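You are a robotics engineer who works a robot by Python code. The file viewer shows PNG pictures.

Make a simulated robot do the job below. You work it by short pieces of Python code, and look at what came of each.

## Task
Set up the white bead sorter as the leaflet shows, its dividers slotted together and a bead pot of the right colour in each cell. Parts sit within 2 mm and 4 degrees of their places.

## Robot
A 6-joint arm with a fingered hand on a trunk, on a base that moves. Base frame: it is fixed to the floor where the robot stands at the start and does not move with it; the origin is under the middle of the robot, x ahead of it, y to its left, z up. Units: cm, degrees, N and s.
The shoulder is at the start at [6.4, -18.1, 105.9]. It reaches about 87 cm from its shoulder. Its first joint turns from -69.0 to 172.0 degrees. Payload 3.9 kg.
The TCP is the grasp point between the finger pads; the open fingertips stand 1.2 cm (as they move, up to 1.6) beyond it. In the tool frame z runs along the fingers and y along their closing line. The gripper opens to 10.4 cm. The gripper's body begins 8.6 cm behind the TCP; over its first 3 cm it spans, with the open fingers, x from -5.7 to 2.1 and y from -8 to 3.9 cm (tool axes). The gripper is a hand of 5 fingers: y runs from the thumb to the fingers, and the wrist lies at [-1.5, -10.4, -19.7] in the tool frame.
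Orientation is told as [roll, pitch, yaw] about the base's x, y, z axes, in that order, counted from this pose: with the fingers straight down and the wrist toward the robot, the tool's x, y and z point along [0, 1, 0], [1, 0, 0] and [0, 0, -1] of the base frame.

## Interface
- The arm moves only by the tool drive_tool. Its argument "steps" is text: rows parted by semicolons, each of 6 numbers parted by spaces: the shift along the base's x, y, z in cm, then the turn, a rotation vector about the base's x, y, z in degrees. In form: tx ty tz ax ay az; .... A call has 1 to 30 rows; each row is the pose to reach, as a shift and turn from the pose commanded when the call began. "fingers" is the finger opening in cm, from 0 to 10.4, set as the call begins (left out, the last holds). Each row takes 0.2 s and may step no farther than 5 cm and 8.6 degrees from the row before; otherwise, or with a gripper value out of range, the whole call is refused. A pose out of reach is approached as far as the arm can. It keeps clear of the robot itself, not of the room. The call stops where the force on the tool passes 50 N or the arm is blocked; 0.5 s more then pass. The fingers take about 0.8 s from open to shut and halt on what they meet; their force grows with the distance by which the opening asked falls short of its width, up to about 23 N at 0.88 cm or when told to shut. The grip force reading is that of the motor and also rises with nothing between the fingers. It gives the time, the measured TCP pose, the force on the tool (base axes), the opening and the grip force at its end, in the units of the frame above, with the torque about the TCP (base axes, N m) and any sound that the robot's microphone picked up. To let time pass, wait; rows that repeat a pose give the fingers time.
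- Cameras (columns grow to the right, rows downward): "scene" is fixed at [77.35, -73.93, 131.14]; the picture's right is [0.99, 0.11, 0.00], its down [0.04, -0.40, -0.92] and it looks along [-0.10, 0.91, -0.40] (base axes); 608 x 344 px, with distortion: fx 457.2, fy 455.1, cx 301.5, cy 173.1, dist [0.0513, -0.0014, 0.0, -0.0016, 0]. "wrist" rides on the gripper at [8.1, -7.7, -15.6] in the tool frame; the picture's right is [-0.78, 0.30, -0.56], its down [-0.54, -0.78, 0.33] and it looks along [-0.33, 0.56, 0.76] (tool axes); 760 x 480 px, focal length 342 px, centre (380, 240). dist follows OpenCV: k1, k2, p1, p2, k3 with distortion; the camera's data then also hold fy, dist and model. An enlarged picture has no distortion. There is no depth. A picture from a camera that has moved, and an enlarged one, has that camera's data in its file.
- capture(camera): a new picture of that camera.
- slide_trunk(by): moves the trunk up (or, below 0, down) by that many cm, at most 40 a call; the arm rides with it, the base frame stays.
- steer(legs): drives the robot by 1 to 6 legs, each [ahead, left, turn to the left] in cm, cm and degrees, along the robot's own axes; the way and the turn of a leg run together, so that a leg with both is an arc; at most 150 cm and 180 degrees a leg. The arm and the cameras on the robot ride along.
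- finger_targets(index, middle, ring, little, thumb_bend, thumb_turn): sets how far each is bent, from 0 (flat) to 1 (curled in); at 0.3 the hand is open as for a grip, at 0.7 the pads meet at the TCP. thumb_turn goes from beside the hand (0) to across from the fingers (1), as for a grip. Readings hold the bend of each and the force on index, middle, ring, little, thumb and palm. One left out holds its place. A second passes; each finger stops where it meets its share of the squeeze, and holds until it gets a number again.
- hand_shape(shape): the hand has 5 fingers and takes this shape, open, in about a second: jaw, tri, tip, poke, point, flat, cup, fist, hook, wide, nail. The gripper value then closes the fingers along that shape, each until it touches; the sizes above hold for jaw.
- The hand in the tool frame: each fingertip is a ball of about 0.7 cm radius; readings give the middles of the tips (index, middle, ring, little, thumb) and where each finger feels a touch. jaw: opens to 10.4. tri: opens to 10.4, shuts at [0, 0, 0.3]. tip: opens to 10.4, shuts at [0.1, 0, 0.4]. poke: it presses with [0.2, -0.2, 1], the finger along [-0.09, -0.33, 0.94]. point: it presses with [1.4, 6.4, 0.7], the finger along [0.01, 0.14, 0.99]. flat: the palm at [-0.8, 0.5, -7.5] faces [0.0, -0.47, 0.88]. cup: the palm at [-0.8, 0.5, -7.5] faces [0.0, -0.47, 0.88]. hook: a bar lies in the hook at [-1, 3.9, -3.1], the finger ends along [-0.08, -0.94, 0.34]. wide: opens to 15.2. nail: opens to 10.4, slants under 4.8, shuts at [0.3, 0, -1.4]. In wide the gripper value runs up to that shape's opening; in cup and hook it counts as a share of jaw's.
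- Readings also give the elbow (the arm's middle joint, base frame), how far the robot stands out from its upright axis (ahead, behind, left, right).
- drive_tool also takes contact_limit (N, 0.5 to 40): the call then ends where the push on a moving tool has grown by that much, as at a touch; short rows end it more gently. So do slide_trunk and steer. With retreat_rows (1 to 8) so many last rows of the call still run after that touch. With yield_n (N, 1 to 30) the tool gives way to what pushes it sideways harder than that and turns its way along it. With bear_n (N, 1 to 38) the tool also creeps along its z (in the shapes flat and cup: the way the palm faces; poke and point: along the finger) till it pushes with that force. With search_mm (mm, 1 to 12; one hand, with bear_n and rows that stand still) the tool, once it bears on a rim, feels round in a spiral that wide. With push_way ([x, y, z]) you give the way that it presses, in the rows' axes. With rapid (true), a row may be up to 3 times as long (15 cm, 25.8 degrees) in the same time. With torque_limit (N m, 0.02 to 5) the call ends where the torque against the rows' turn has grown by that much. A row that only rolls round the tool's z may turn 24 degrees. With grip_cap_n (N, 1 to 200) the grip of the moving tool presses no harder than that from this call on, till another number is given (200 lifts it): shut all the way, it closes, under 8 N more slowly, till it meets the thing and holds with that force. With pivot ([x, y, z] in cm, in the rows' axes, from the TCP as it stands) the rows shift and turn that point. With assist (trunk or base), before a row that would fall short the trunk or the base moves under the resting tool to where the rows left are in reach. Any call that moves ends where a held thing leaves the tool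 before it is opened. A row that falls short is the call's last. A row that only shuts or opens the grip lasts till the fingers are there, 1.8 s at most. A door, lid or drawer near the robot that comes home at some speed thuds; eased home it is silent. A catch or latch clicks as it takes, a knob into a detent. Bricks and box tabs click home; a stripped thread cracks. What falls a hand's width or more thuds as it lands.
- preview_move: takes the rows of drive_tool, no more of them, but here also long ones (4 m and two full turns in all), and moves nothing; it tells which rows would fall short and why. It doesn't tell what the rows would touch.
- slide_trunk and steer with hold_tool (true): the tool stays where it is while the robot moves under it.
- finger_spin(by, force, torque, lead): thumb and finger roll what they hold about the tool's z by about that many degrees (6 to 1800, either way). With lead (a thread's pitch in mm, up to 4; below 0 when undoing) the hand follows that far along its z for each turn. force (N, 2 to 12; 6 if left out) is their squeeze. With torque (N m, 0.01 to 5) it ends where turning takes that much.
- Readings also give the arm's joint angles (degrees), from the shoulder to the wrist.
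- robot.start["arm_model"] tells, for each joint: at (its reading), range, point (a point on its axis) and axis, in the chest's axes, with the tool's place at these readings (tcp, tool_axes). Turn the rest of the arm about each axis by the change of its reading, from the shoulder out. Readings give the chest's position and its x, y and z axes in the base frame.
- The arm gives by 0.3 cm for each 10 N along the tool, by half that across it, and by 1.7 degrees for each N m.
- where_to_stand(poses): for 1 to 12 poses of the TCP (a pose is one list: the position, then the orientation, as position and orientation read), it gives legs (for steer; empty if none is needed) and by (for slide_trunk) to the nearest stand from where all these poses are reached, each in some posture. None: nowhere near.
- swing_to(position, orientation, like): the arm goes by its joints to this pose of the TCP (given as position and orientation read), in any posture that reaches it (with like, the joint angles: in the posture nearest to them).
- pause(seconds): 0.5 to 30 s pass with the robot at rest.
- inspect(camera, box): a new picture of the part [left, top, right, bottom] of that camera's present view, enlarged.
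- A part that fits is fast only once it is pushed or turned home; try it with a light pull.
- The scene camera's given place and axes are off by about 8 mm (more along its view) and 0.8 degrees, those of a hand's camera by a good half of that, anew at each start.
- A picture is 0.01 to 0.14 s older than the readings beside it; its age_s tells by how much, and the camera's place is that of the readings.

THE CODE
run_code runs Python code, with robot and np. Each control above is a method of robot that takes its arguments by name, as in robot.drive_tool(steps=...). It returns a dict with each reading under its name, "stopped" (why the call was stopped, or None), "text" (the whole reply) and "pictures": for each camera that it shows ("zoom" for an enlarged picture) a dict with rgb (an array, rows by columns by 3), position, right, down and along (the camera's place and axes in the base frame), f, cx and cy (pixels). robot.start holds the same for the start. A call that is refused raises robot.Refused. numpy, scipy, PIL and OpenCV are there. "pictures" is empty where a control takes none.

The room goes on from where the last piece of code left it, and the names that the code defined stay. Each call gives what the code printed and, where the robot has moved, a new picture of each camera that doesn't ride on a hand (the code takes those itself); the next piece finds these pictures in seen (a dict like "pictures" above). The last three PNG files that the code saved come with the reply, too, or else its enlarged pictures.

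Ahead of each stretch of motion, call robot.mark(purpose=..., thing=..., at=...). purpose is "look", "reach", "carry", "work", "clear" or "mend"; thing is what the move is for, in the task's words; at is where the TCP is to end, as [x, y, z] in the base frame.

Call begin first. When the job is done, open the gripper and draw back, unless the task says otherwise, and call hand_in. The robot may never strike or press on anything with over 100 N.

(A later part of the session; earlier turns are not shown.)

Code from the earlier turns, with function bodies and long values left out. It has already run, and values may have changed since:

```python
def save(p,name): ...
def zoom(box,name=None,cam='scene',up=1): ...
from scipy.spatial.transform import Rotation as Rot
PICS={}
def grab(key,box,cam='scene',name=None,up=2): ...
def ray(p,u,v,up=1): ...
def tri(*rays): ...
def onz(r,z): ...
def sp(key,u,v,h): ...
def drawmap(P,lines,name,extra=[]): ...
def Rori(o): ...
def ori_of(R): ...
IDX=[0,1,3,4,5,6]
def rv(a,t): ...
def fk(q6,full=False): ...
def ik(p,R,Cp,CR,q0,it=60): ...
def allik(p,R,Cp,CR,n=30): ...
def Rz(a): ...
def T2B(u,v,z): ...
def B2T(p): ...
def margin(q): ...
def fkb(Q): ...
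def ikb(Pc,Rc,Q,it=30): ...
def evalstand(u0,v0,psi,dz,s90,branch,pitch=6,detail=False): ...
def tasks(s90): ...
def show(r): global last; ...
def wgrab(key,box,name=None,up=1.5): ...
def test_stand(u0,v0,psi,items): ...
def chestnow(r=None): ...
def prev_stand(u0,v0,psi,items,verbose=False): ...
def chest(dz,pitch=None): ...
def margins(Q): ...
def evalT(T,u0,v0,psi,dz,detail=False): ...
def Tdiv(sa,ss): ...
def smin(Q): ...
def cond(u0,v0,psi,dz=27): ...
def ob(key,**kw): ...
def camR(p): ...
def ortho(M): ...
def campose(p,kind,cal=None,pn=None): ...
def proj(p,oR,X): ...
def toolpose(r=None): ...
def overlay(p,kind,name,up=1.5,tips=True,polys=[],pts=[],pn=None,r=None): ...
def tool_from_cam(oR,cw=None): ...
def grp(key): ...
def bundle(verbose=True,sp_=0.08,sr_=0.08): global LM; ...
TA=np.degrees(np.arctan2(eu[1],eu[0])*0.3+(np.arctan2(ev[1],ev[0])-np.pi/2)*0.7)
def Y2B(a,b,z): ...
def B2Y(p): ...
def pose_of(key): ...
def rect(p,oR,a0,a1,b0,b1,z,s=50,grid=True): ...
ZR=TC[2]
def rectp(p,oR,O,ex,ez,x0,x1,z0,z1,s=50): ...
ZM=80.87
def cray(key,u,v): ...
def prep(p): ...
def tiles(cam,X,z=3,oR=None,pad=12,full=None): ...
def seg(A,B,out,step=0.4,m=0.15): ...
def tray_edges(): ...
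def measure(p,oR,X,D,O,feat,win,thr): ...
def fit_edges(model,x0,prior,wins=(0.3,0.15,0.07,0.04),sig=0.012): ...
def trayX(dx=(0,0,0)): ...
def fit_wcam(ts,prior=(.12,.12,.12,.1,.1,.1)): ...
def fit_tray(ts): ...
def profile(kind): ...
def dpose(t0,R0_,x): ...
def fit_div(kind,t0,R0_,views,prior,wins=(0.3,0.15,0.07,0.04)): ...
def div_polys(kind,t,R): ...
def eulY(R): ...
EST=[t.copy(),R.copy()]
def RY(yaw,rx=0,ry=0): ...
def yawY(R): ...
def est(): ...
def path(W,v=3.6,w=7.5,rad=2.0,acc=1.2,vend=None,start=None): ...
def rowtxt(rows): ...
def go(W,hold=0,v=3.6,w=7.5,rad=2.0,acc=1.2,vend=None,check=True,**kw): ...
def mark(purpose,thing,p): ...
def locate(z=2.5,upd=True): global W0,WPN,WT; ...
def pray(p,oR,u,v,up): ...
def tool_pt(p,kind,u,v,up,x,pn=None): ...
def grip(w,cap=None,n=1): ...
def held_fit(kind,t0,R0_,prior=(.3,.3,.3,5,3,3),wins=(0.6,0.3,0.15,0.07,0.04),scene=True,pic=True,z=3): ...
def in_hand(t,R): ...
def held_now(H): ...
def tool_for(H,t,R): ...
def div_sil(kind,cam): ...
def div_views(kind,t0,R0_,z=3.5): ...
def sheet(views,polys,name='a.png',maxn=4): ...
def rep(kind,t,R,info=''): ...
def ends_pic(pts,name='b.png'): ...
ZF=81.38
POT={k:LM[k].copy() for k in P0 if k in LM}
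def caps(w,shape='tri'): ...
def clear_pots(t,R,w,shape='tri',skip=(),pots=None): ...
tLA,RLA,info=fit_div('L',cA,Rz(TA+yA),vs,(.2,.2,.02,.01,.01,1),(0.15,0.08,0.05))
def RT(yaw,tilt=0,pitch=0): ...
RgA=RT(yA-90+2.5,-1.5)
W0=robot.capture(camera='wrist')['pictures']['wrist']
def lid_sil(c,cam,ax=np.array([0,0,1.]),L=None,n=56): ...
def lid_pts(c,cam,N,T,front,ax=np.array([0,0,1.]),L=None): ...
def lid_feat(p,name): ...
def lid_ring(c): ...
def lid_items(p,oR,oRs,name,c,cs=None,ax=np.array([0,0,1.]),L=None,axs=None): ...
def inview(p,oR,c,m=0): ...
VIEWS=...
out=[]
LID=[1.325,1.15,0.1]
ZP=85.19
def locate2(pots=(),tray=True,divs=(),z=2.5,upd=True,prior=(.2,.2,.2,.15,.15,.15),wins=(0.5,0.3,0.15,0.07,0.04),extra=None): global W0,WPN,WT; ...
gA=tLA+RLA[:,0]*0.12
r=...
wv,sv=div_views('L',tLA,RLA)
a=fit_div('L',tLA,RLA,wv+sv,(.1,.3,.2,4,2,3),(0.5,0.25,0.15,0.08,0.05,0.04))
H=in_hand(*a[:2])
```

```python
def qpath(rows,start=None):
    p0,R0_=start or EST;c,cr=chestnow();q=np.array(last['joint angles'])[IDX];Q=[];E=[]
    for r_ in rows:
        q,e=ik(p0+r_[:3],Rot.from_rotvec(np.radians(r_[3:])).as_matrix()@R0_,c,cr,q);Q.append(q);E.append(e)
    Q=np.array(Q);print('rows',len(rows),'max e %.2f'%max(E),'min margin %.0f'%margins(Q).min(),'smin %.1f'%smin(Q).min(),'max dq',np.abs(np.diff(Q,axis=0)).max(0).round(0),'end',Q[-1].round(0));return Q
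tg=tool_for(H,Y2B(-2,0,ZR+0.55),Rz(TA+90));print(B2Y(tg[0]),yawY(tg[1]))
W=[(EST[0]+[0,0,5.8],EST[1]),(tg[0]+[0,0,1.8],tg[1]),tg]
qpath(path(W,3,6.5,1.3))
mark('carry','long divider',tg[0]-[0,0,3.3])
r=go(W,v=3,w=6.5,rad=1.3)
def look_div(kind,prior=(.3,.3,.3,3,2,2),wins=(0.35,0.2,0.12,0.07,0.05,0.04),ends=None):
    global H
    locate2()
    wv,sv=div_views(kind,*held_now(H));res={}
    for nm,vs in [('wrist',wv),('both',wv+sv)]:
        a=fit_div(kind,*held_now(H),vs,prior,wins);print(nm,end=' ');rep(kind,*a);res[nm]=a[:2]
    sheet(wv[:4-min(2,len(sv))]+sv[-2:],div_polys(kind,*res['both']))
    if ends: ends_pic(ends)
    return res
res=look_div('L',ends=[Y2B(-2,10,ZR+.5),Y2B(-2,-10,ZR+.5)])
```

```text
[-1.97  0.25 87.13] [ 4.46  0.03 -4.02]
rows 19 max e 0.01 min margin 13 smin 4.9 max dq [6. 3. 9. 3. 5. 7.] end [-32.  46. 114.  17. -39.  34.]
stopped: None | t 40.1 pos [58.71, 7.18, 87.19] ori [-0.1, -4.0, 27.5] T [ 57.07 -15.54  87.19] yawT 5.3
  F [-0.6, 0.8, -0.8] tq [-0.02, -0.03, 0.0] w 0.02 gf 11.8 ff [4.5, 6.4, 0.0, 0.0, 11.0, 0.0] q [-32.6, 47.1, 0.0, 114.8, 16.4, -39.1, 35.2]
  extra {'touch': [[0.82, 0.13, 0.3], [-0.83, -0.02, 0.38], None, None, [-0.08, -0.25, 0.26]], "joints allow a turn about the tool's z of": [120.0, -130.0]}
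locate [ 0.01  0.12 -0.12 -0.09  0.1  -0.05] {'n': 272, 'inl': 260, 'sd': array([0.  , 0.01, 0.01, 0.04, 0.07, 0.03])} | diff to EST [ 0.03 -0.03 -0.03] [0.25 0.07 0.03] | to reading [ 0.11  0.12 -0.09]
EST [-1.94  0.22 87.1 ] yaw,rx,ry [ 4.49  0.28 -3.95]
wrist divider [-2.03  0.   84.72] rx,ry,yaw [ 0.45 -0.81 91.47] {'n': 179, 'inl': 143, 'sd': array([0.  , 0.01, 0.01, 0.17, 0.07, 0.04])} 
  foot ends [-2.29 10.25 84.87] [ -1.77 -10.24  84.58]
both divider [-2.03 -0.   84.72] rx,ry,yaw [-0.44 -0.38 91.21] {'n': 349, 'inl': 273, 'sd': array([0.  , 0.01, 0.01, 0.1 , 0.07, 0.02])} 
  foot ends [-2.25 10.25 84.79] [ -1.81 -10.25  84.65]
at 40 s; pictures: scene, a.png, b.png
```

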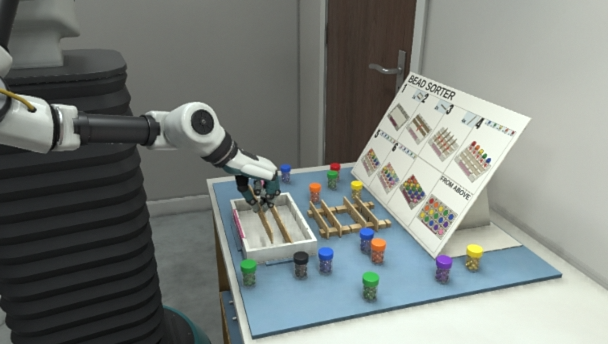

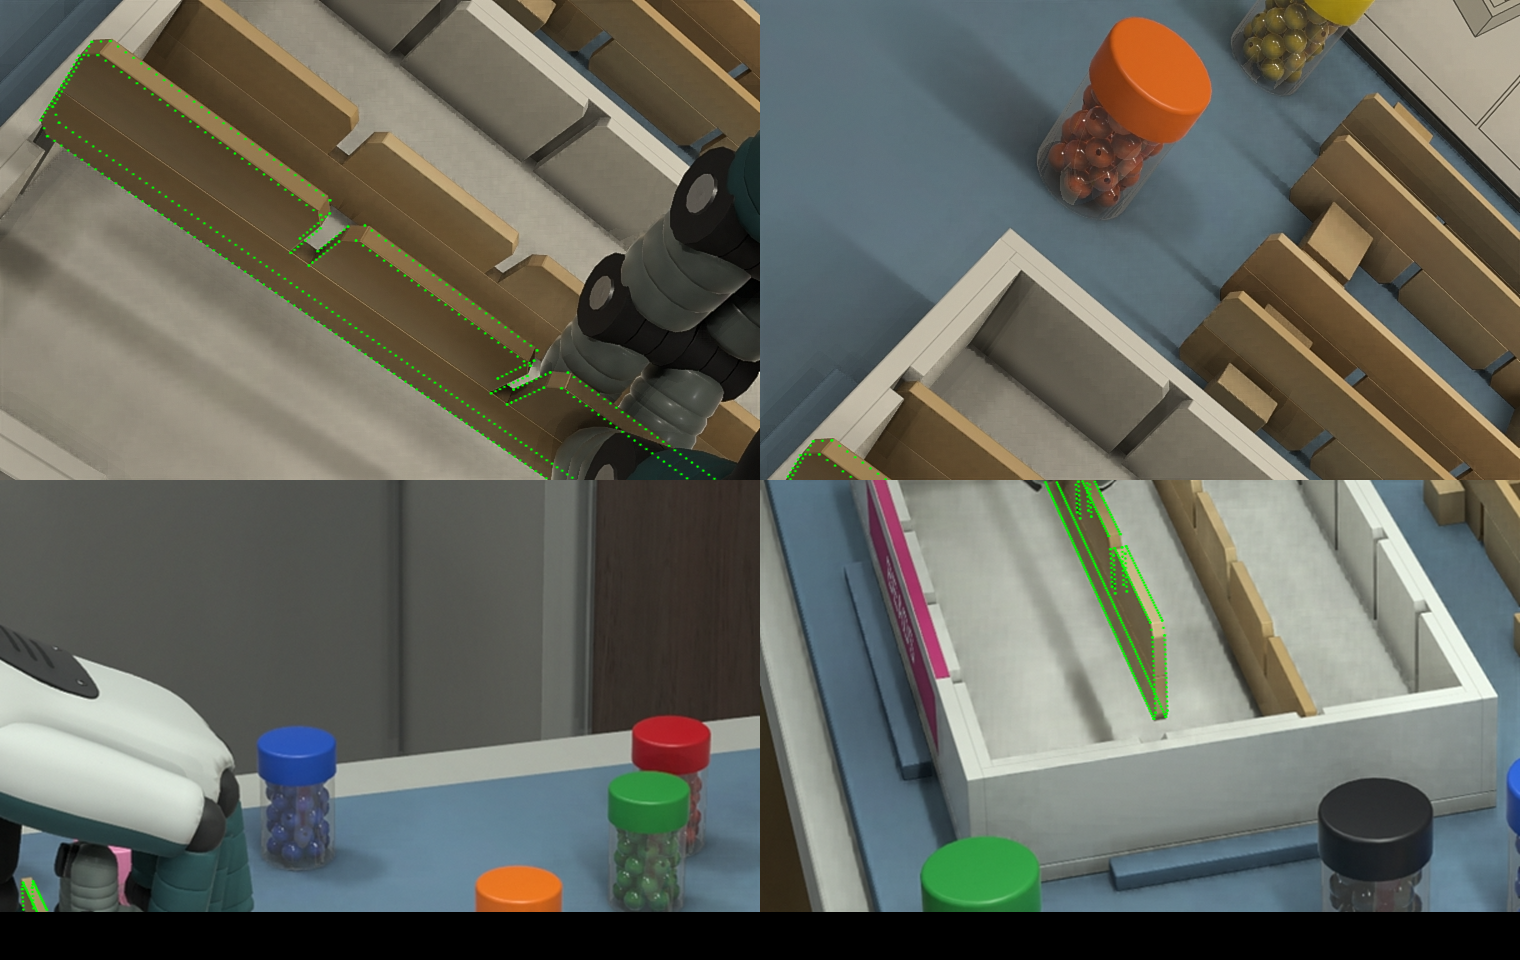

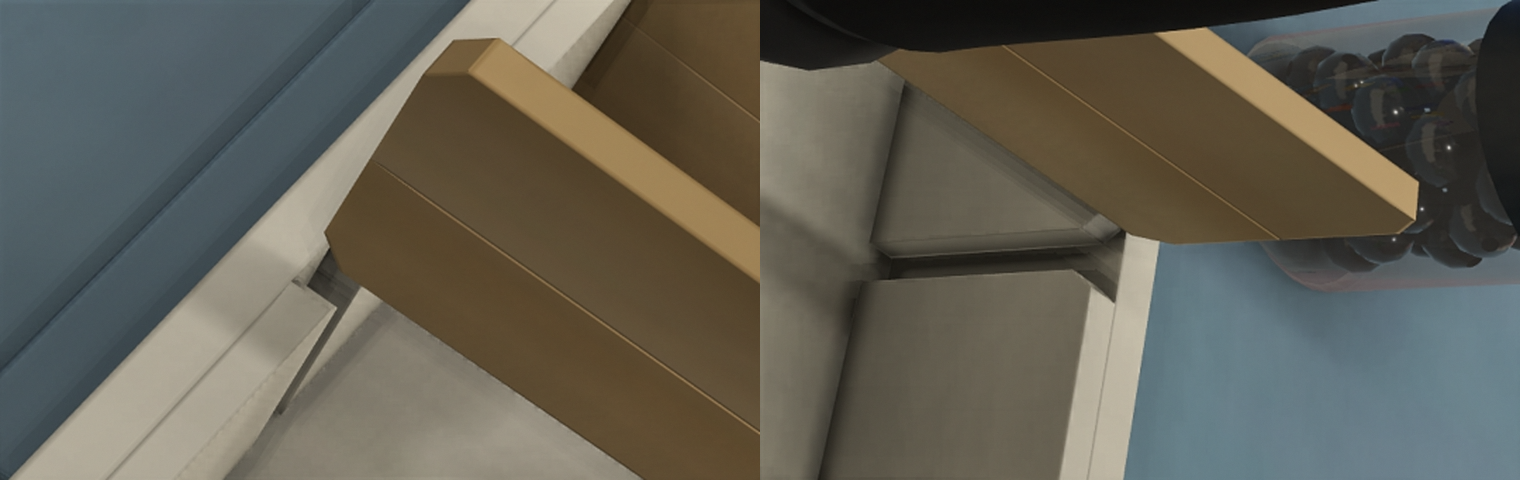

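```python
def avg_pose(res,wb=0.7):
    t=res['both'][0]*wb+res['wrist'][0]*(1-wb);R=Rot.from_matrix([res['both'][1],res['wrist'][1]]).mean([wb,1-wb]).as_matrix();return t,R
def insert(thing,a,b,yaw,lim=5):
    t1=tool_for(H,Y2B(a,b,ZR+0.25),Rz(TA+yaw));t2=tool_for(H,Y2B(a,b,ZF-0.1),Rz(TA+yaw))
    mark('work',thing,t2[0])
    return go([t1,t2],v=0.4,w=0.8,acc=0.2,rad=0.15,contact_limit=lim)
H=in_hand(*avg_pose(res))
r=insert('long divider',-2,0,90)
res=look_div('L',prior=(.1,.1,.3,3,2,.5),ends=[Y2B(-2,10,ZR),Y2B(-2,-10,ZR)])
```

```text
stopped: None | t 42.5 pos [58.87, 7.31, 83.86] ori [-0.4, -4.0, 26.5] T [ 57.27 -15.48  83.86] yawT 4.3
  F [0.3, -0.2, 2.0] tq [-0.03, -0.05, 0.04] w 0.02 gf 12.3 ff [4.4, 7.2, 0.0, 0.0, 11.7, 0.0] q [-28.2, 38.6, 0.0, 109.4, 16.1, -39.2, 26.6]
  extra {'touch': [[0.92, 0.12, 0.31], [-0.76, -0.04, 0.26], None, None, [-0.15, -0.15, 0.3]], "joints allow a turn about the tool's z of": [130.0, -130.0]}
locate [-0.    0.05 -0.08 -0.12  0.15 -0.01] {'n': 380, 'inl': 342, 'sd': array([0.  , 0.  , 0.01, 0.03, 0.06, 0.02])} | diff to EST [ 0.03 -0.05  0.07] [ 0.07 -0.12  0.31] | to reading [-0.02  0.04 -0.14]
EST [-1.88  0.19 83.72] yaw,rx,ry [ 3.51 -0.23 -3.9 ]
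wrist divider [-1.93 -0.05 81.3 ] rx,ry,yaw [ 0.7  -0.47 90.27] {'n': 172, 'inl': 130, 'sd': array([0.01, 0.01, 0.02, 0.15, 0.09, 0.04])} 
  foot ends [-1.98 10.2  81.38] [ -1.89 -10.3   81.22]
both divider [-2.   -0.05 81.44] rx,ry,yaw [ 0.35  0.08 89.96] {'n': 284, 'inl': 231, 'sd': array([0.01, 0.01, 0.01, 0.1 , 0.06, 0.03])} 
  foot ends [-2.   10.2  81.42] [ -2.01 -10.3   81.45]
at 43 s; pictures: scene, a.png, b.png
```

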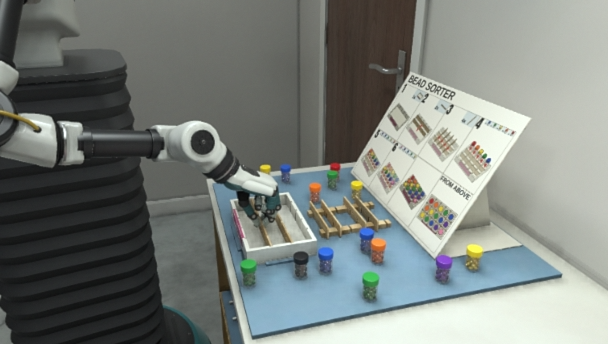

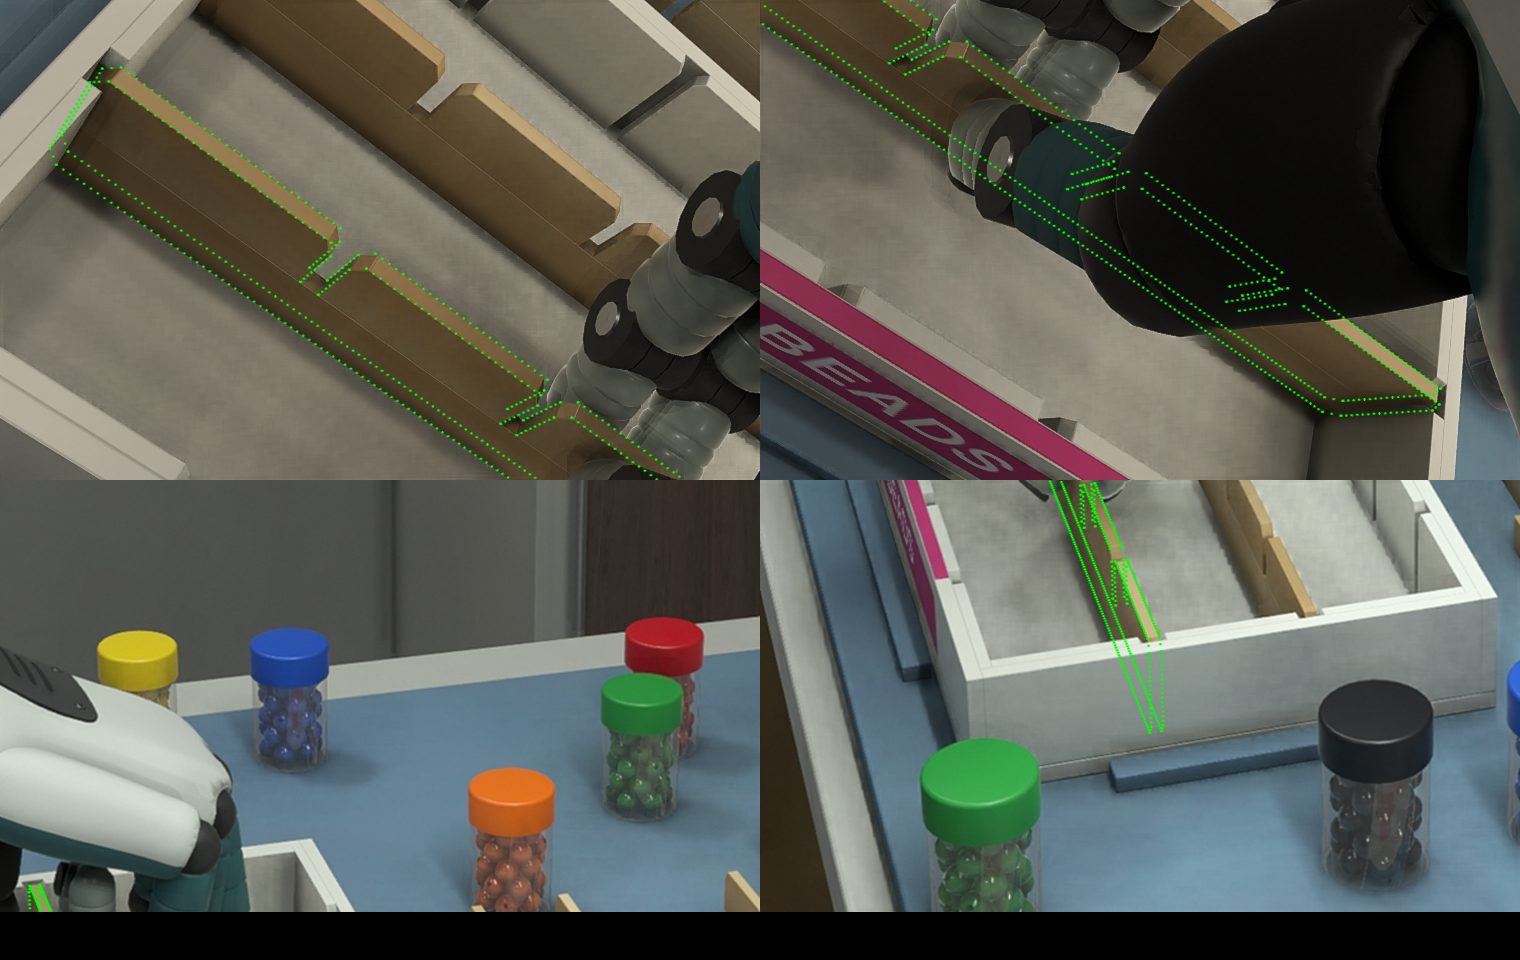

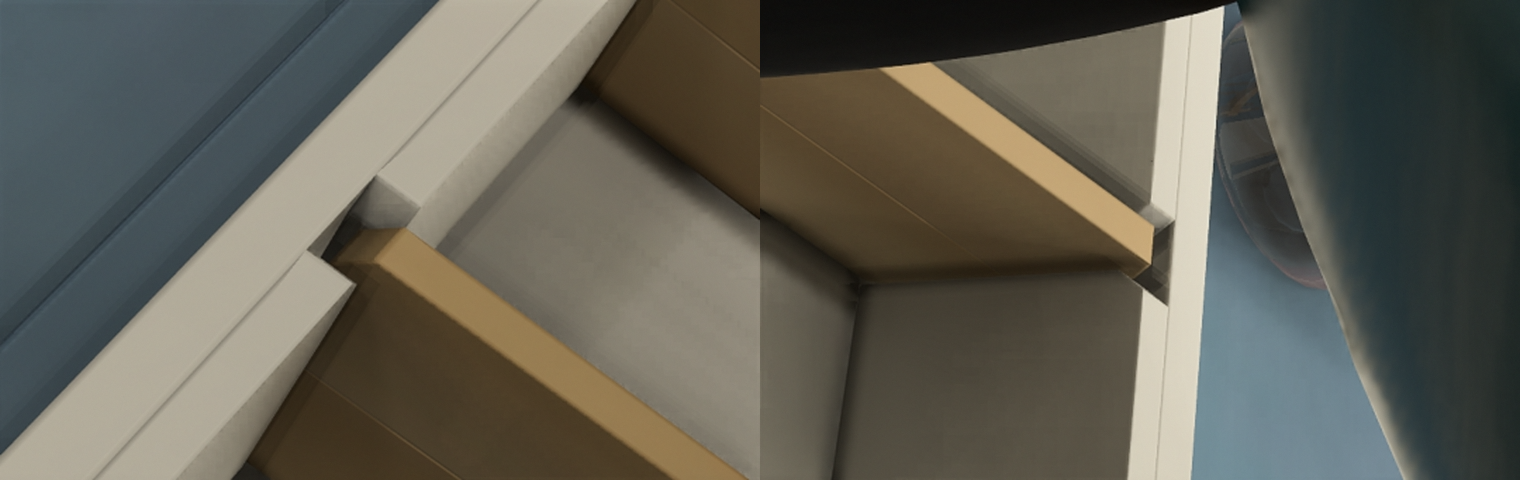

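```python
RK=[Y2B(a,-0.05,ZM+.02) for a in (10.5,13.2,18.6,21.3)];RKR=[Rz(TA+89.6)]*4
X=np.vstack([div_polys('S',t,R)[0] for t,R in zip(RK,RKR)])
_,wt=tiles('wrist',X,3,full=W0);_,st=tiles('scene',X,6,pad=4)
wv=[(p,campose(p,'w',pn=WPN)) for p in wt];vs=wv+[(p,campose(p,'s')) for p in st]+[(prep(PICS[k]),pose_of(k)) for k in ('w1b','s_rack')]
def fit_top(t0,R0_,views,Lh=6.05):
    E=seg((-Lh,.15,2.75),(Lh,.15,2.75),(0,1,0),.3)+seg((-Lh,-.15,2.75),(Lh,-.15,2.75),(0,-1,0),.3)+seg((Lh,-.15,2.75),(Lh,.15,2.75),(1,0,0),.05,.08)+seg((-Lh,-.15,2.75),(-Lh,.15,2.75),(-1,0,0),.05,.08)
    X,D,O=[np.array(x) for x in zip(*E)]
    def model(x,xs):
        t,R=dpose(t0,R0_,x);return [(p,oR,X@R.T+t,D@R.T,O@R.T,'lum',0.02) for p,oR in views]
    x,info=fit_edges(model,np.zeros(6),(.1,.2,.03,.01,.01,1),(.15,.1,.06,.04));return (*dpose(t0,R0_,x),info)
for i in range(4):
    a=fit_top(RK[i],RKR[i],vs);rep('S',*a);RK[i],RKR[i]=a[:2]
sheet(wv[:2]+vs[-2:],[L for t,R in zip(RK,RKR) for L in div_polys('S',t,R)[1:]])
```

```text
divider [10.53 -0.08 80.89] rx,ry,yaw [-0.    0.   89.97] {'n': 360, 'inl': 342, 'sd': array([0.01, 0.01, 0.01, 0.01, 0.01, 0.05])} 
  foot ends [10.53  6.17 80.89] [10.52 -6.33 80.89]
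divider [13.25 -0.08 80.87] rx,ry,yaw [-0.   -0.   89.95] {'n': 390, 'inl': 378, 'sd': array([0.01, 0.01, 0.01, 0.01, 0.01, 0.04])} 
  foot ends [13.25  6.17 80.87] [13.24 -6.33 80.87]
divider [18.66 -0.07 80.88] rx,ry,yaw [-0.   -0.   89.92] {'n': 413, 'inl': 339, 'sd': array([0.01, 0.01, 0.01, 0.01, 0.01, 0.05])} 
  foot ends [18.67  6.18 80.88] [18.65 -6.32 80.88]
divider [21.36 -0.06 80.88] rx,ry,yaw [-0.   -0.   89.96] {'n': 402, 'inl': 317, 'sd': array([0.01, 0.01, 0.01, 0.01, 0.01, 0.05])} 
  foot ends [21.37  6.19 80.88] [21.36 -6.31 80.88]
at 43 s; pictures: a.png
```

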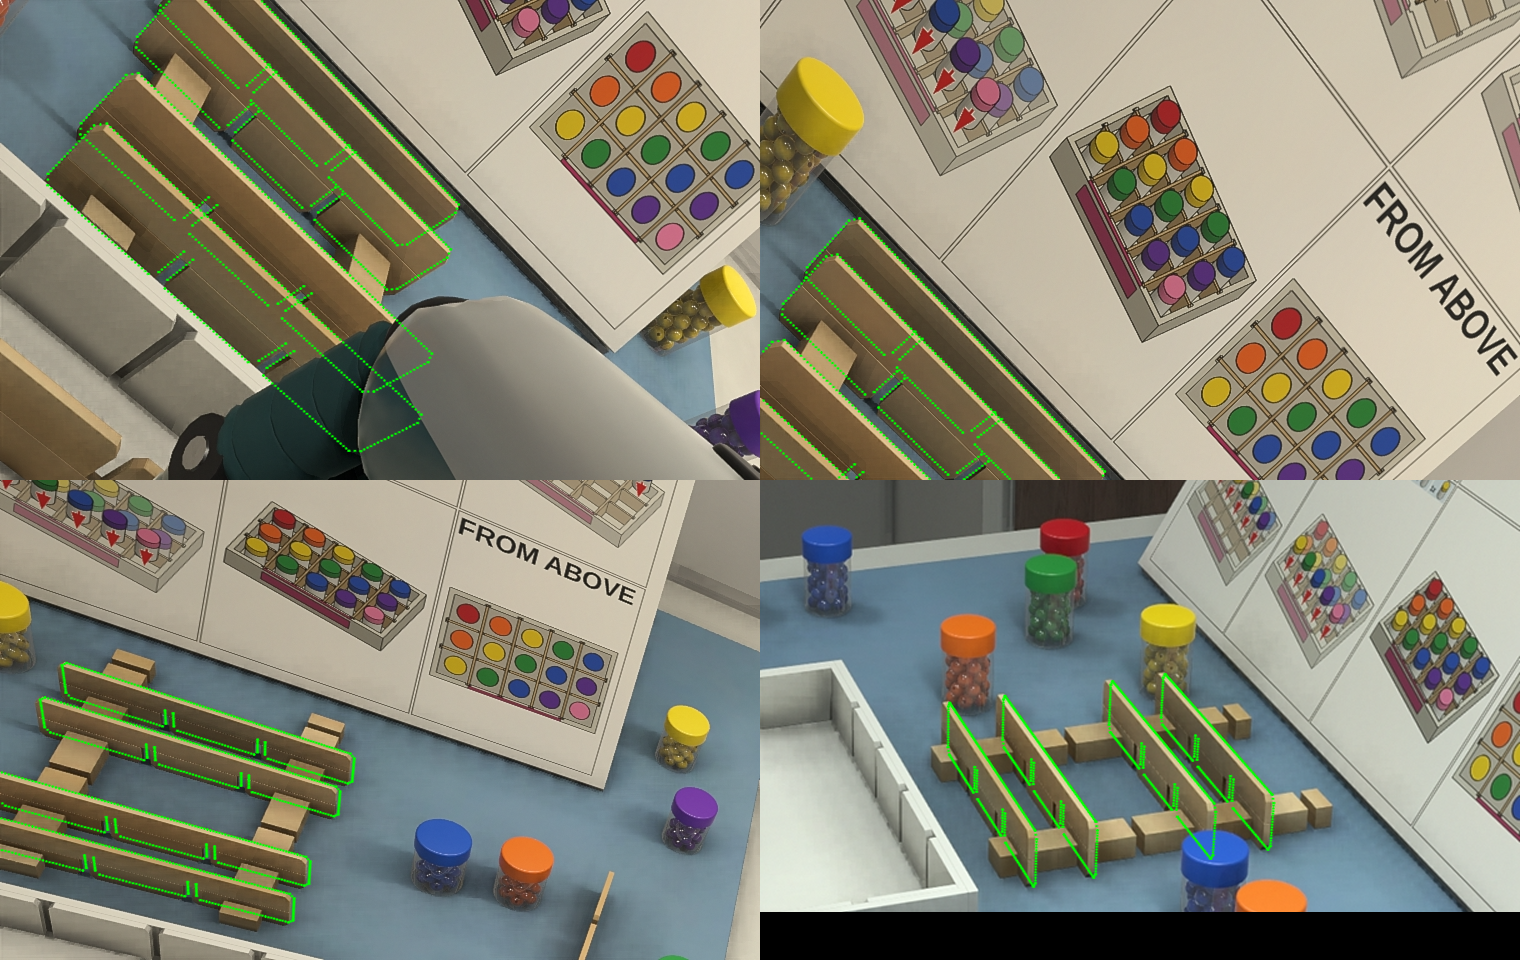

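```python
_E=seg((-6.05,.15,2.75),(6.05,.15,2.75),(0,1,0),.4)+seg((-6.05,-.15,2.75),(6.05,-.15,2.75),(0,-1,0),.4)+seg((6.05,-.15,2.75),(6.05,.15,2.75),(1,0,0),.05,.08)+seg((-6.05,-.15,2.75),(-6.05,.15,2.75),(-1,0,0),.05,.08)
TOPE=[np.array(x) for x in zip(*_E)]
def locate2(pots=(),tray=True,divs=(),tops=(),z=2.5,upd=True,prior=(.2,.2,.2,.15,.15,.15),wins=(0.3,0.15,0.07,0.04),extra=None):
    global W0,WT,WPN
    TP=[(TOPE[0]@RKR[i].T+RK[i],TOPE[1]@RKR[i].T,TOPE[2]@RKR[i].T) for i in tops]
    X=[q for k in pots for L in lid_ring(POT[k]) for q in L[::5]]+(list(trayX()[0]) if tray else [])+[q for d in divs for q in div_polys(*d)[0]]+([] if extra is None else list(extra))+[q for t in TP for q in t[0]]
    W0,WT=tiles('wrist',np.array(X),z);TX=trayX();cache={}
    def model(x,xs):
        it=[];key=xs.tobytes();oRs=campose(W0,'w',pn=xs);oR=campose(W0,'w',pn=x)
        if key not in cache: cache[key]=[div_sil(kd,R.T@(oRs[0]-t)) for kd,t,R in divs]
        for p in WT:
            if tray: it.append((p,oR,*TX,'lum',0.02))
            for T_ in TP: it.append((p,oR,*T_,'lum',0.02))
            for k in pots:
                if inview(p,oRs,POT[k],50): it.append(lid_items(p,oR,oRs,k,POT[k]))
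            for (kd,t,R),(X,D,O) in zip(divs,cache[key]): it.append((p,oR,X@R.T+t,D@R.T,O@R.T,'wood',0.03))
        return it
    WPN,info=fit_edges(model,np.zeros(6),prior,wins)
    t,R=tool_from_cam(campose(W0,'w',pn=WPN))
    print('locate',WPN,info,'| diff to EST',(t-EST[0])@Rz(TA),np.degrees(Rot.from_matrix(R@EST[1].T).as_rotvec())@Rz(TA),'| to reading',(t-np.array(last['position']))@Rz(TA))
    if upd: EST[:]=[t,R]
    print(est())
INRACK=[0,1,2,3];RgS=RT(3.3,-3)
def gS(i): return RK[i]+Rz(TA)@np.array([0.06,-0.1,2.5])
def to_rack(i,thing):
    mark('clear',thing,EST[0]+[0,0,3]);grip(1.0)
    W=[(EST[0]+[0,0,3.4],EST[1]),(gS(i)+[0,0,4],RgS),(gS(i)+[0,0,2.0],RgS)];qpath(path(W,3.6,7.5,1.2))
    mark('reach','short divider',gS(i));r=go(W,rad=1.2);print(r['fingertips'])
    locate2(['orange1','yellow2','green1'],True,tops=INRACK)
    overlay(robot.inspect(camera='wrist',box=[240,200,500,400])['pictures']['zoom'],'w','a.png',polys=[div_polys('S',RK[j],RKR[j])[1] for j in INRACK],pn=WPN)
to_rack(1,'long divider')
```

```text
stopped: None | t 43.9 pos [58.91, 7.32, 83.81] ori [-0.4, -3.8, 26.4] T [ 57.31 -15.48  83.81] yawT 4.2
  F [0.6, -0.4, 0.2] tq [0.0, 0.01, 0.01] w 1.1 gf 0.0 ff [0.1, 0.0, 0.1, 0.0, 0.0, 0.1] q [-28.2, 38.5, 0.0, 109.3, 16.2, -39.2, 26.6]
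  extra {'mean force': [0.28, 0.04, 1.07], "joints allow a turn about the tool's z of": [130.0, -130.0]}
  tips [[0.85, 1.14, 0.41], [-0.87, 1.15, 0.4], [-2.52, -0.67, -5.78], [-3.66, -0.77, -6.49], [-0.09, -1.25, 0.27]]
rows 8 max e 0.01 min margin 28 smin 6.5 max dq [9. 4. 6. 5. 5. 8.] end [  6.  29.  85.  26. -52.   3.]
stopped: None | t 46.7 pos [72.96, 12.89, 85.39] ori [0.2, -2.7, 26.0] T [ 72.42 -15.63  85.39] yawT 3.8
  F [0.5, -0.1, 0.1] tq [0.0, 0.04, 0.07] w 1.15 gf 0.1 ff [0.0, 0.0, 0.1, 0.0, 0.1, 0.0] q [5.6, 28.8, 0.0, 86.6, 26.0, -52.8, 4.2]
  extra {"joints allow a turn about the tool's z of": [140.0, -80.0]}
[[0.85, 1.14, 0.41], [-0.87, 1.15, 0.4], [-2.5, -0.7, -5.59], [-3.61, -0.83, -6.21], [-0.09, -1.25, 0.27]]
locate [-0.08  0.11  0.09  0.2   0.19  0.03] {'n': 962, 'inl': 768, 'sd': array([0.  , 0.  , 0.01, 0.03, 0.04, 0.02])} | diff to EST [-0.09  0.08 -0.03] [ 0.41  0.37 -0.2 ] | to reading [-0.07  0.09 -0.05]
EST [13.22 -0.1  85.34] yaw,rx,ry [ 3.1   0.57 -2.62]
at 47 s; pictures: scene, a.png
```

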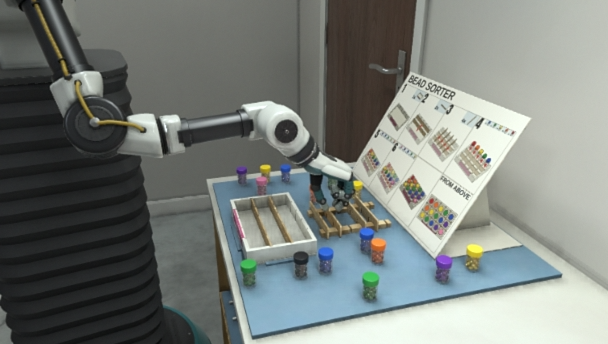

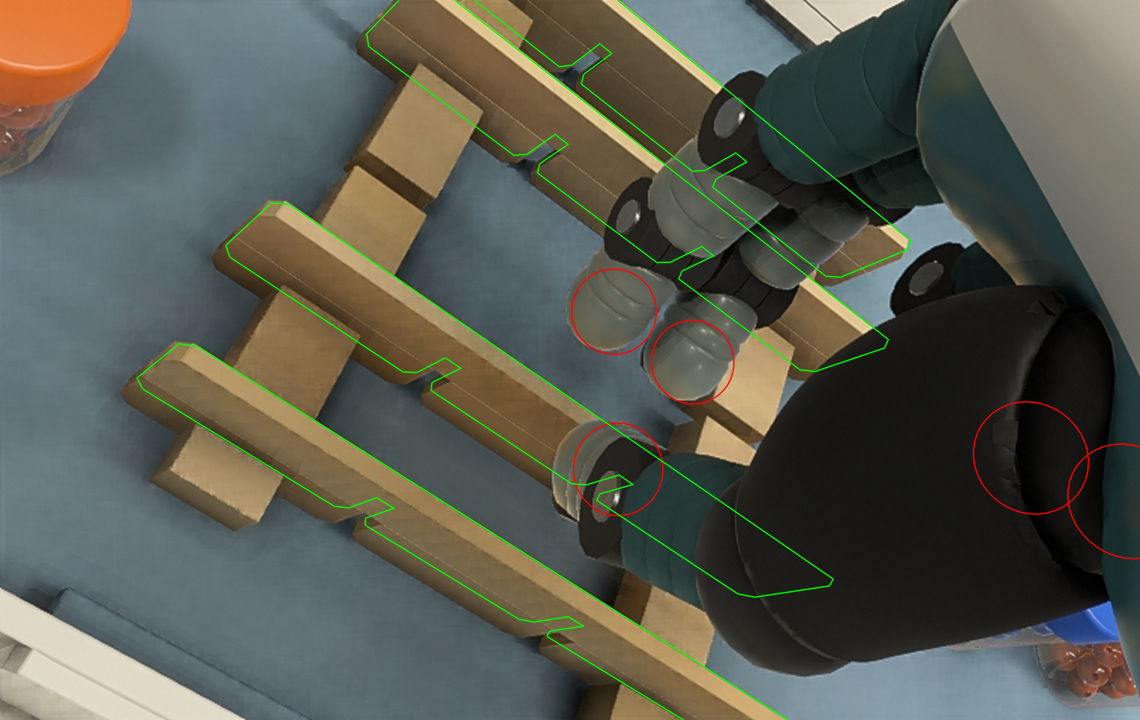

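```python
def take_short(i):
    global H
    mark('reach','short divider',gS(i))
    r=go([(gS(i)+[0,0,1.2],RgS),(gS(i),RgS)],v=0.8,acc=0.4,rad=.3,contact_limit=4)
    if r['stopped']: return False
    r=grip(0,12);INRACK.remove(i)
    locate2(['orange1','yellow2','green1'],True,tops=INRACK)
    wv,sv=div_views('S',RK[i],RKR[i])
    a=fit_div('S',RK[i],RKR[i],wv+sv,(.1,.2,.1,3,1,1.5),(0.2,0.12,0.08,0.05,0.04));rep('S',*a)
    H=in_hand(*a[:2]);print(H[0]);sheet(wv[:3]+sv[-1:],div_polys('S',*a[:2]));return True
take_short(1)
```

```text
stopped: None | t 48.0 pos [72.92, 12.91, 83.42] ori [-0.4, -3.1, 26.1] T [ 72.39 -15.6   83.42] yawT 3.9
  F [0.1, 0.4, 0.2] tq [0.0, 0.0, -0.01] w 1.15 gf 0.0 ff [0.1, 0.1, 0.0, 0.1, 0.0, 0.0] q [6.2, 27.1, 0.0, 82.7, 24.9, -49.6, 2.2]
  extra {"joints allow a turn about the tool's z of": [130.0, -80.0]}
stopped: None | t 49.4 pos [72.91, 12.92, 83.43] ori [-0.4, -3.1, 26.1] T [ 72.39 -15.59  83.43] yawT 3.9
  F [0.0, -0.2, 1.1] tq [0.01, -0.04, 0.03] w 0.01 gf 12.3 ff [4.8, 5.8, 0.0, 0.1, 10.2, 0.1] q [6.2, 27.1, 0.0, 82.8, 24.9, -49.6, 2.1]
  extra {'mean force': [0.06, -0.03, 0.42], 'touch': [[0.9, 0.17, 0.31], [-0.95, -0.03, 0.37], None, None, [-0.03, -0.17, 0.29]], "joints allow a turn about the tool's z of": [130.0, -80.0]}
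  tips [[0.74, 0.5, 0.42], [-0.89, 0.56, 0.36], [-2.49, -0.72, -6.04], [-3.61, -0.79, -6.71], [0.03, -0.77, 0.18]]
locate [-0.05  0.04  0.01  0.18  0.39  0.09] {'n': 762, 'inl': 576, 'sd': array([0.  , 0.01, 0.01, 0.04, 0.04, 0.02])} | diff to EST [ 0.01 -0.01 -0.06] [-0.15  0.07 -0.19] | to reading [ 0.05 -0.05 -0.12]
EST [13.31 -0.19 83.31] yaw,rx,ry [ 3.11  0.02 -2.93]
divider [13.2  -0.05 80.92] rx,ry,yaw [ 2.4  -0.75 89.87] {'n': 170, 'inl': 142, 'sd': array([0.01, 0.01, 0.02, 0.21, 0.25, 0.16])} 
  foot ends [13.22  6.2  81.  ] [13.19 -6.3  80.84]
[ 0.15 -0.23  2.38]
at 49 s; pictures: scene, a.png
```

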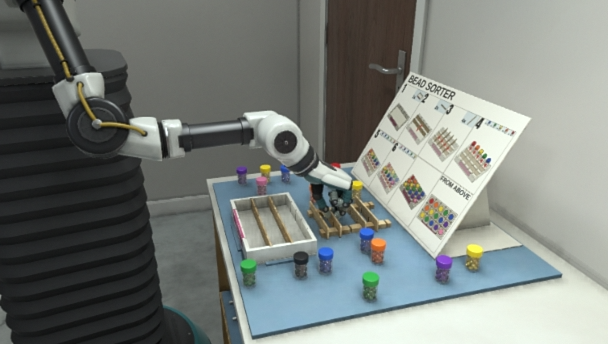

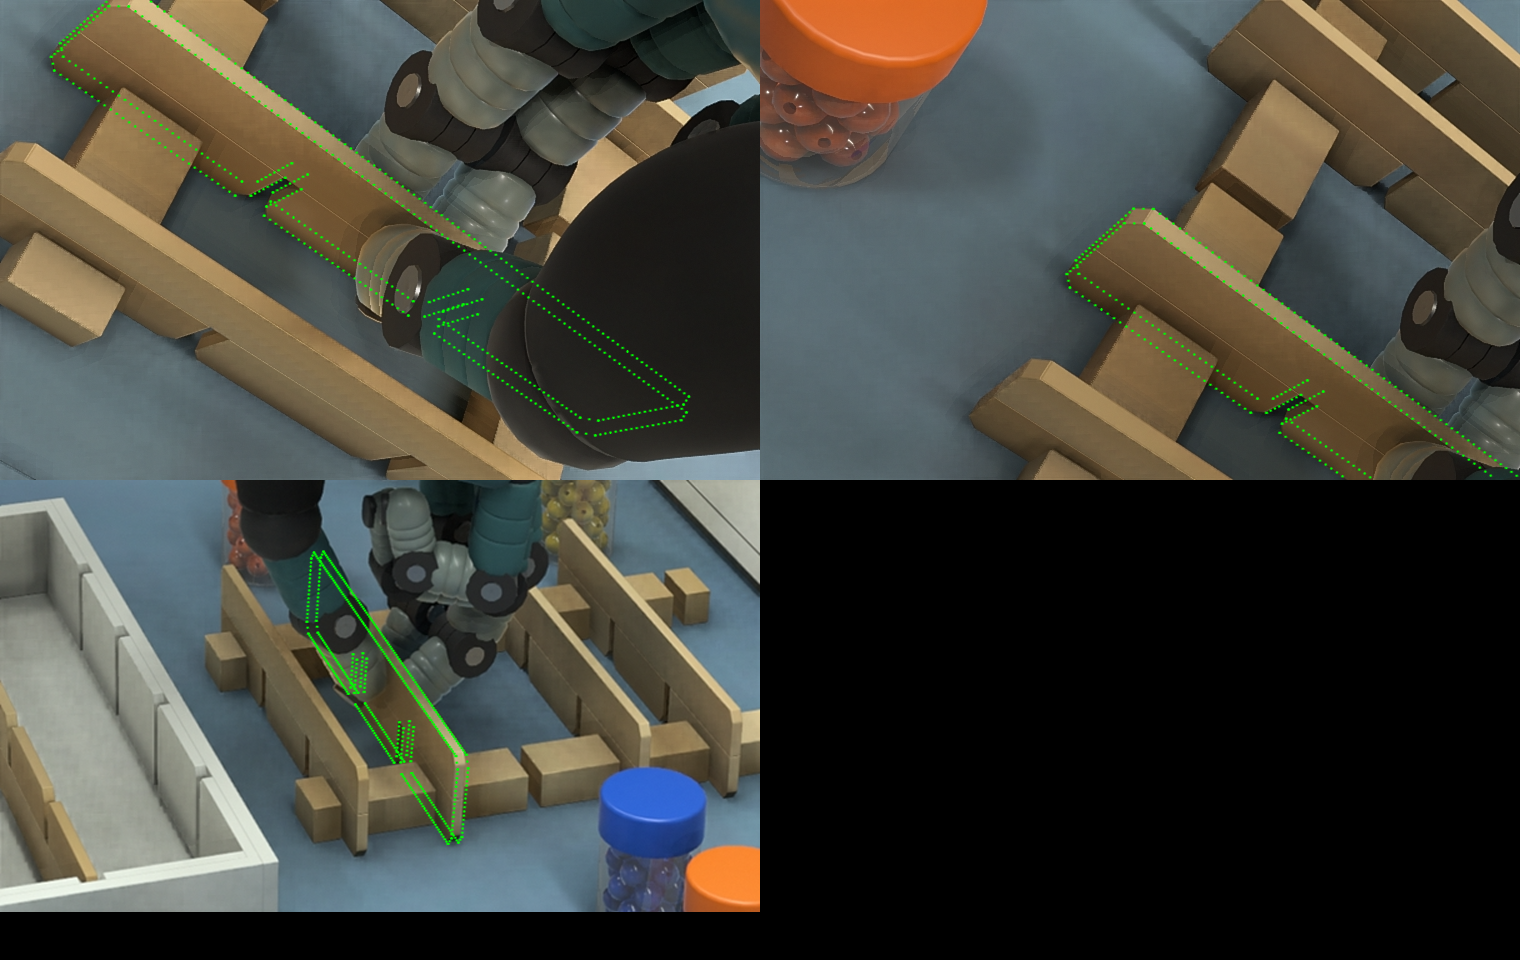

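```python
def carry_short(b):
    tg=tool_for(H,Y2B(0,b,ZR+0.55),Rz(TA+180));print(B2Y(tg[0]),yawY(tg[1]))
    W=[(EST[0]+[0,0,5.2],EST[1]),(tg[0]+[0,0,1.3],tg[1]),tg];qpath(path(W,3,7,1.2))
    mark('carry','short divider',tg[0]-[0,0,3.3]);r=go(W,v=3,w=7,rad=1.2)
    return look_div('S',ends=[Y2B(-6,b,ZR+.5),Y2B(-2,b,ZR+.5)])
res=carry_short(-6)
```

```text
[ 0.11 -5.99 87.11] [93.28  5.32 -0.72]
rows 17 max e 0.02 min margin 20 smin 5.2 max dq [ 2.  4.  4.  9.  6. 10.] end [  12.   49.   68.   89.  -95. -102.]
stopped: None | t 53.4 pos [63.21, 2.18, 87.15] ori [-1.5, -5.6, 116.2] T [ 59.35 -21.86  87.15] yawT 94.0
  F [1.2, -0.7, -0.2] tq [-0.03, 0.01, -0.04] w 0.03 gf 11.9 ff [5.0, 5.7, 0.0, 0.0, 10.7, 0.1] q [10.2, 50.1, 0.0, 69.2, 91.0, -93.8, -101.4]
  extra {'touch': [[0.87, 0.19, 0.41], [-0.9, 0.01, 0.44], None, None, [-0.01, -0.16, 0.34]], "joints allow a turn about the tool's z of": [60.0, -30.0]}
locate [ 0.04 -0.01 -0.12 -0.07 -0.13 -0.04] {'n': 300, 'inl': 280, 'sd': array([0.  , 0.  , 0.01, 0.05, 0.05, 0.02])} | diff to EST [-0.01 -0.07 -0.03] [ 0.4  -0.4  -0.07] | to reading [-0.04  0.21 -0.07]
EST [ 0.1  -6.06 87.08] yaw,rx,ry [93.25  5.72 -1.13]
wrist divider [-0.   -6.08 84.64] rx,ry,yaw [  0.83  -0.35 179.26] {'n': 130, 'inl': 125, 'sd': array([0.01, 0.02, 0.03, 0.22, 0.29, 0.2 ])} 
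  foot ends [-6.25 -6.   84.68] [ 6.24 -6.16 84.6 ]
both divider [-0.07 -6.07 84.76] rx,ry,yaw [   0.85   -1.47 -179.03] {'n': 270, 'inl': 182, 'sd': array([0.01, 0.01, 0.01, 0.27, 0.09, 0.11])} 
  foot ends [-6.32 -6.18 84.92] [ 6.17 -5.97 84.59]
at 53 s; pictures: scene, a.png, b.png
```

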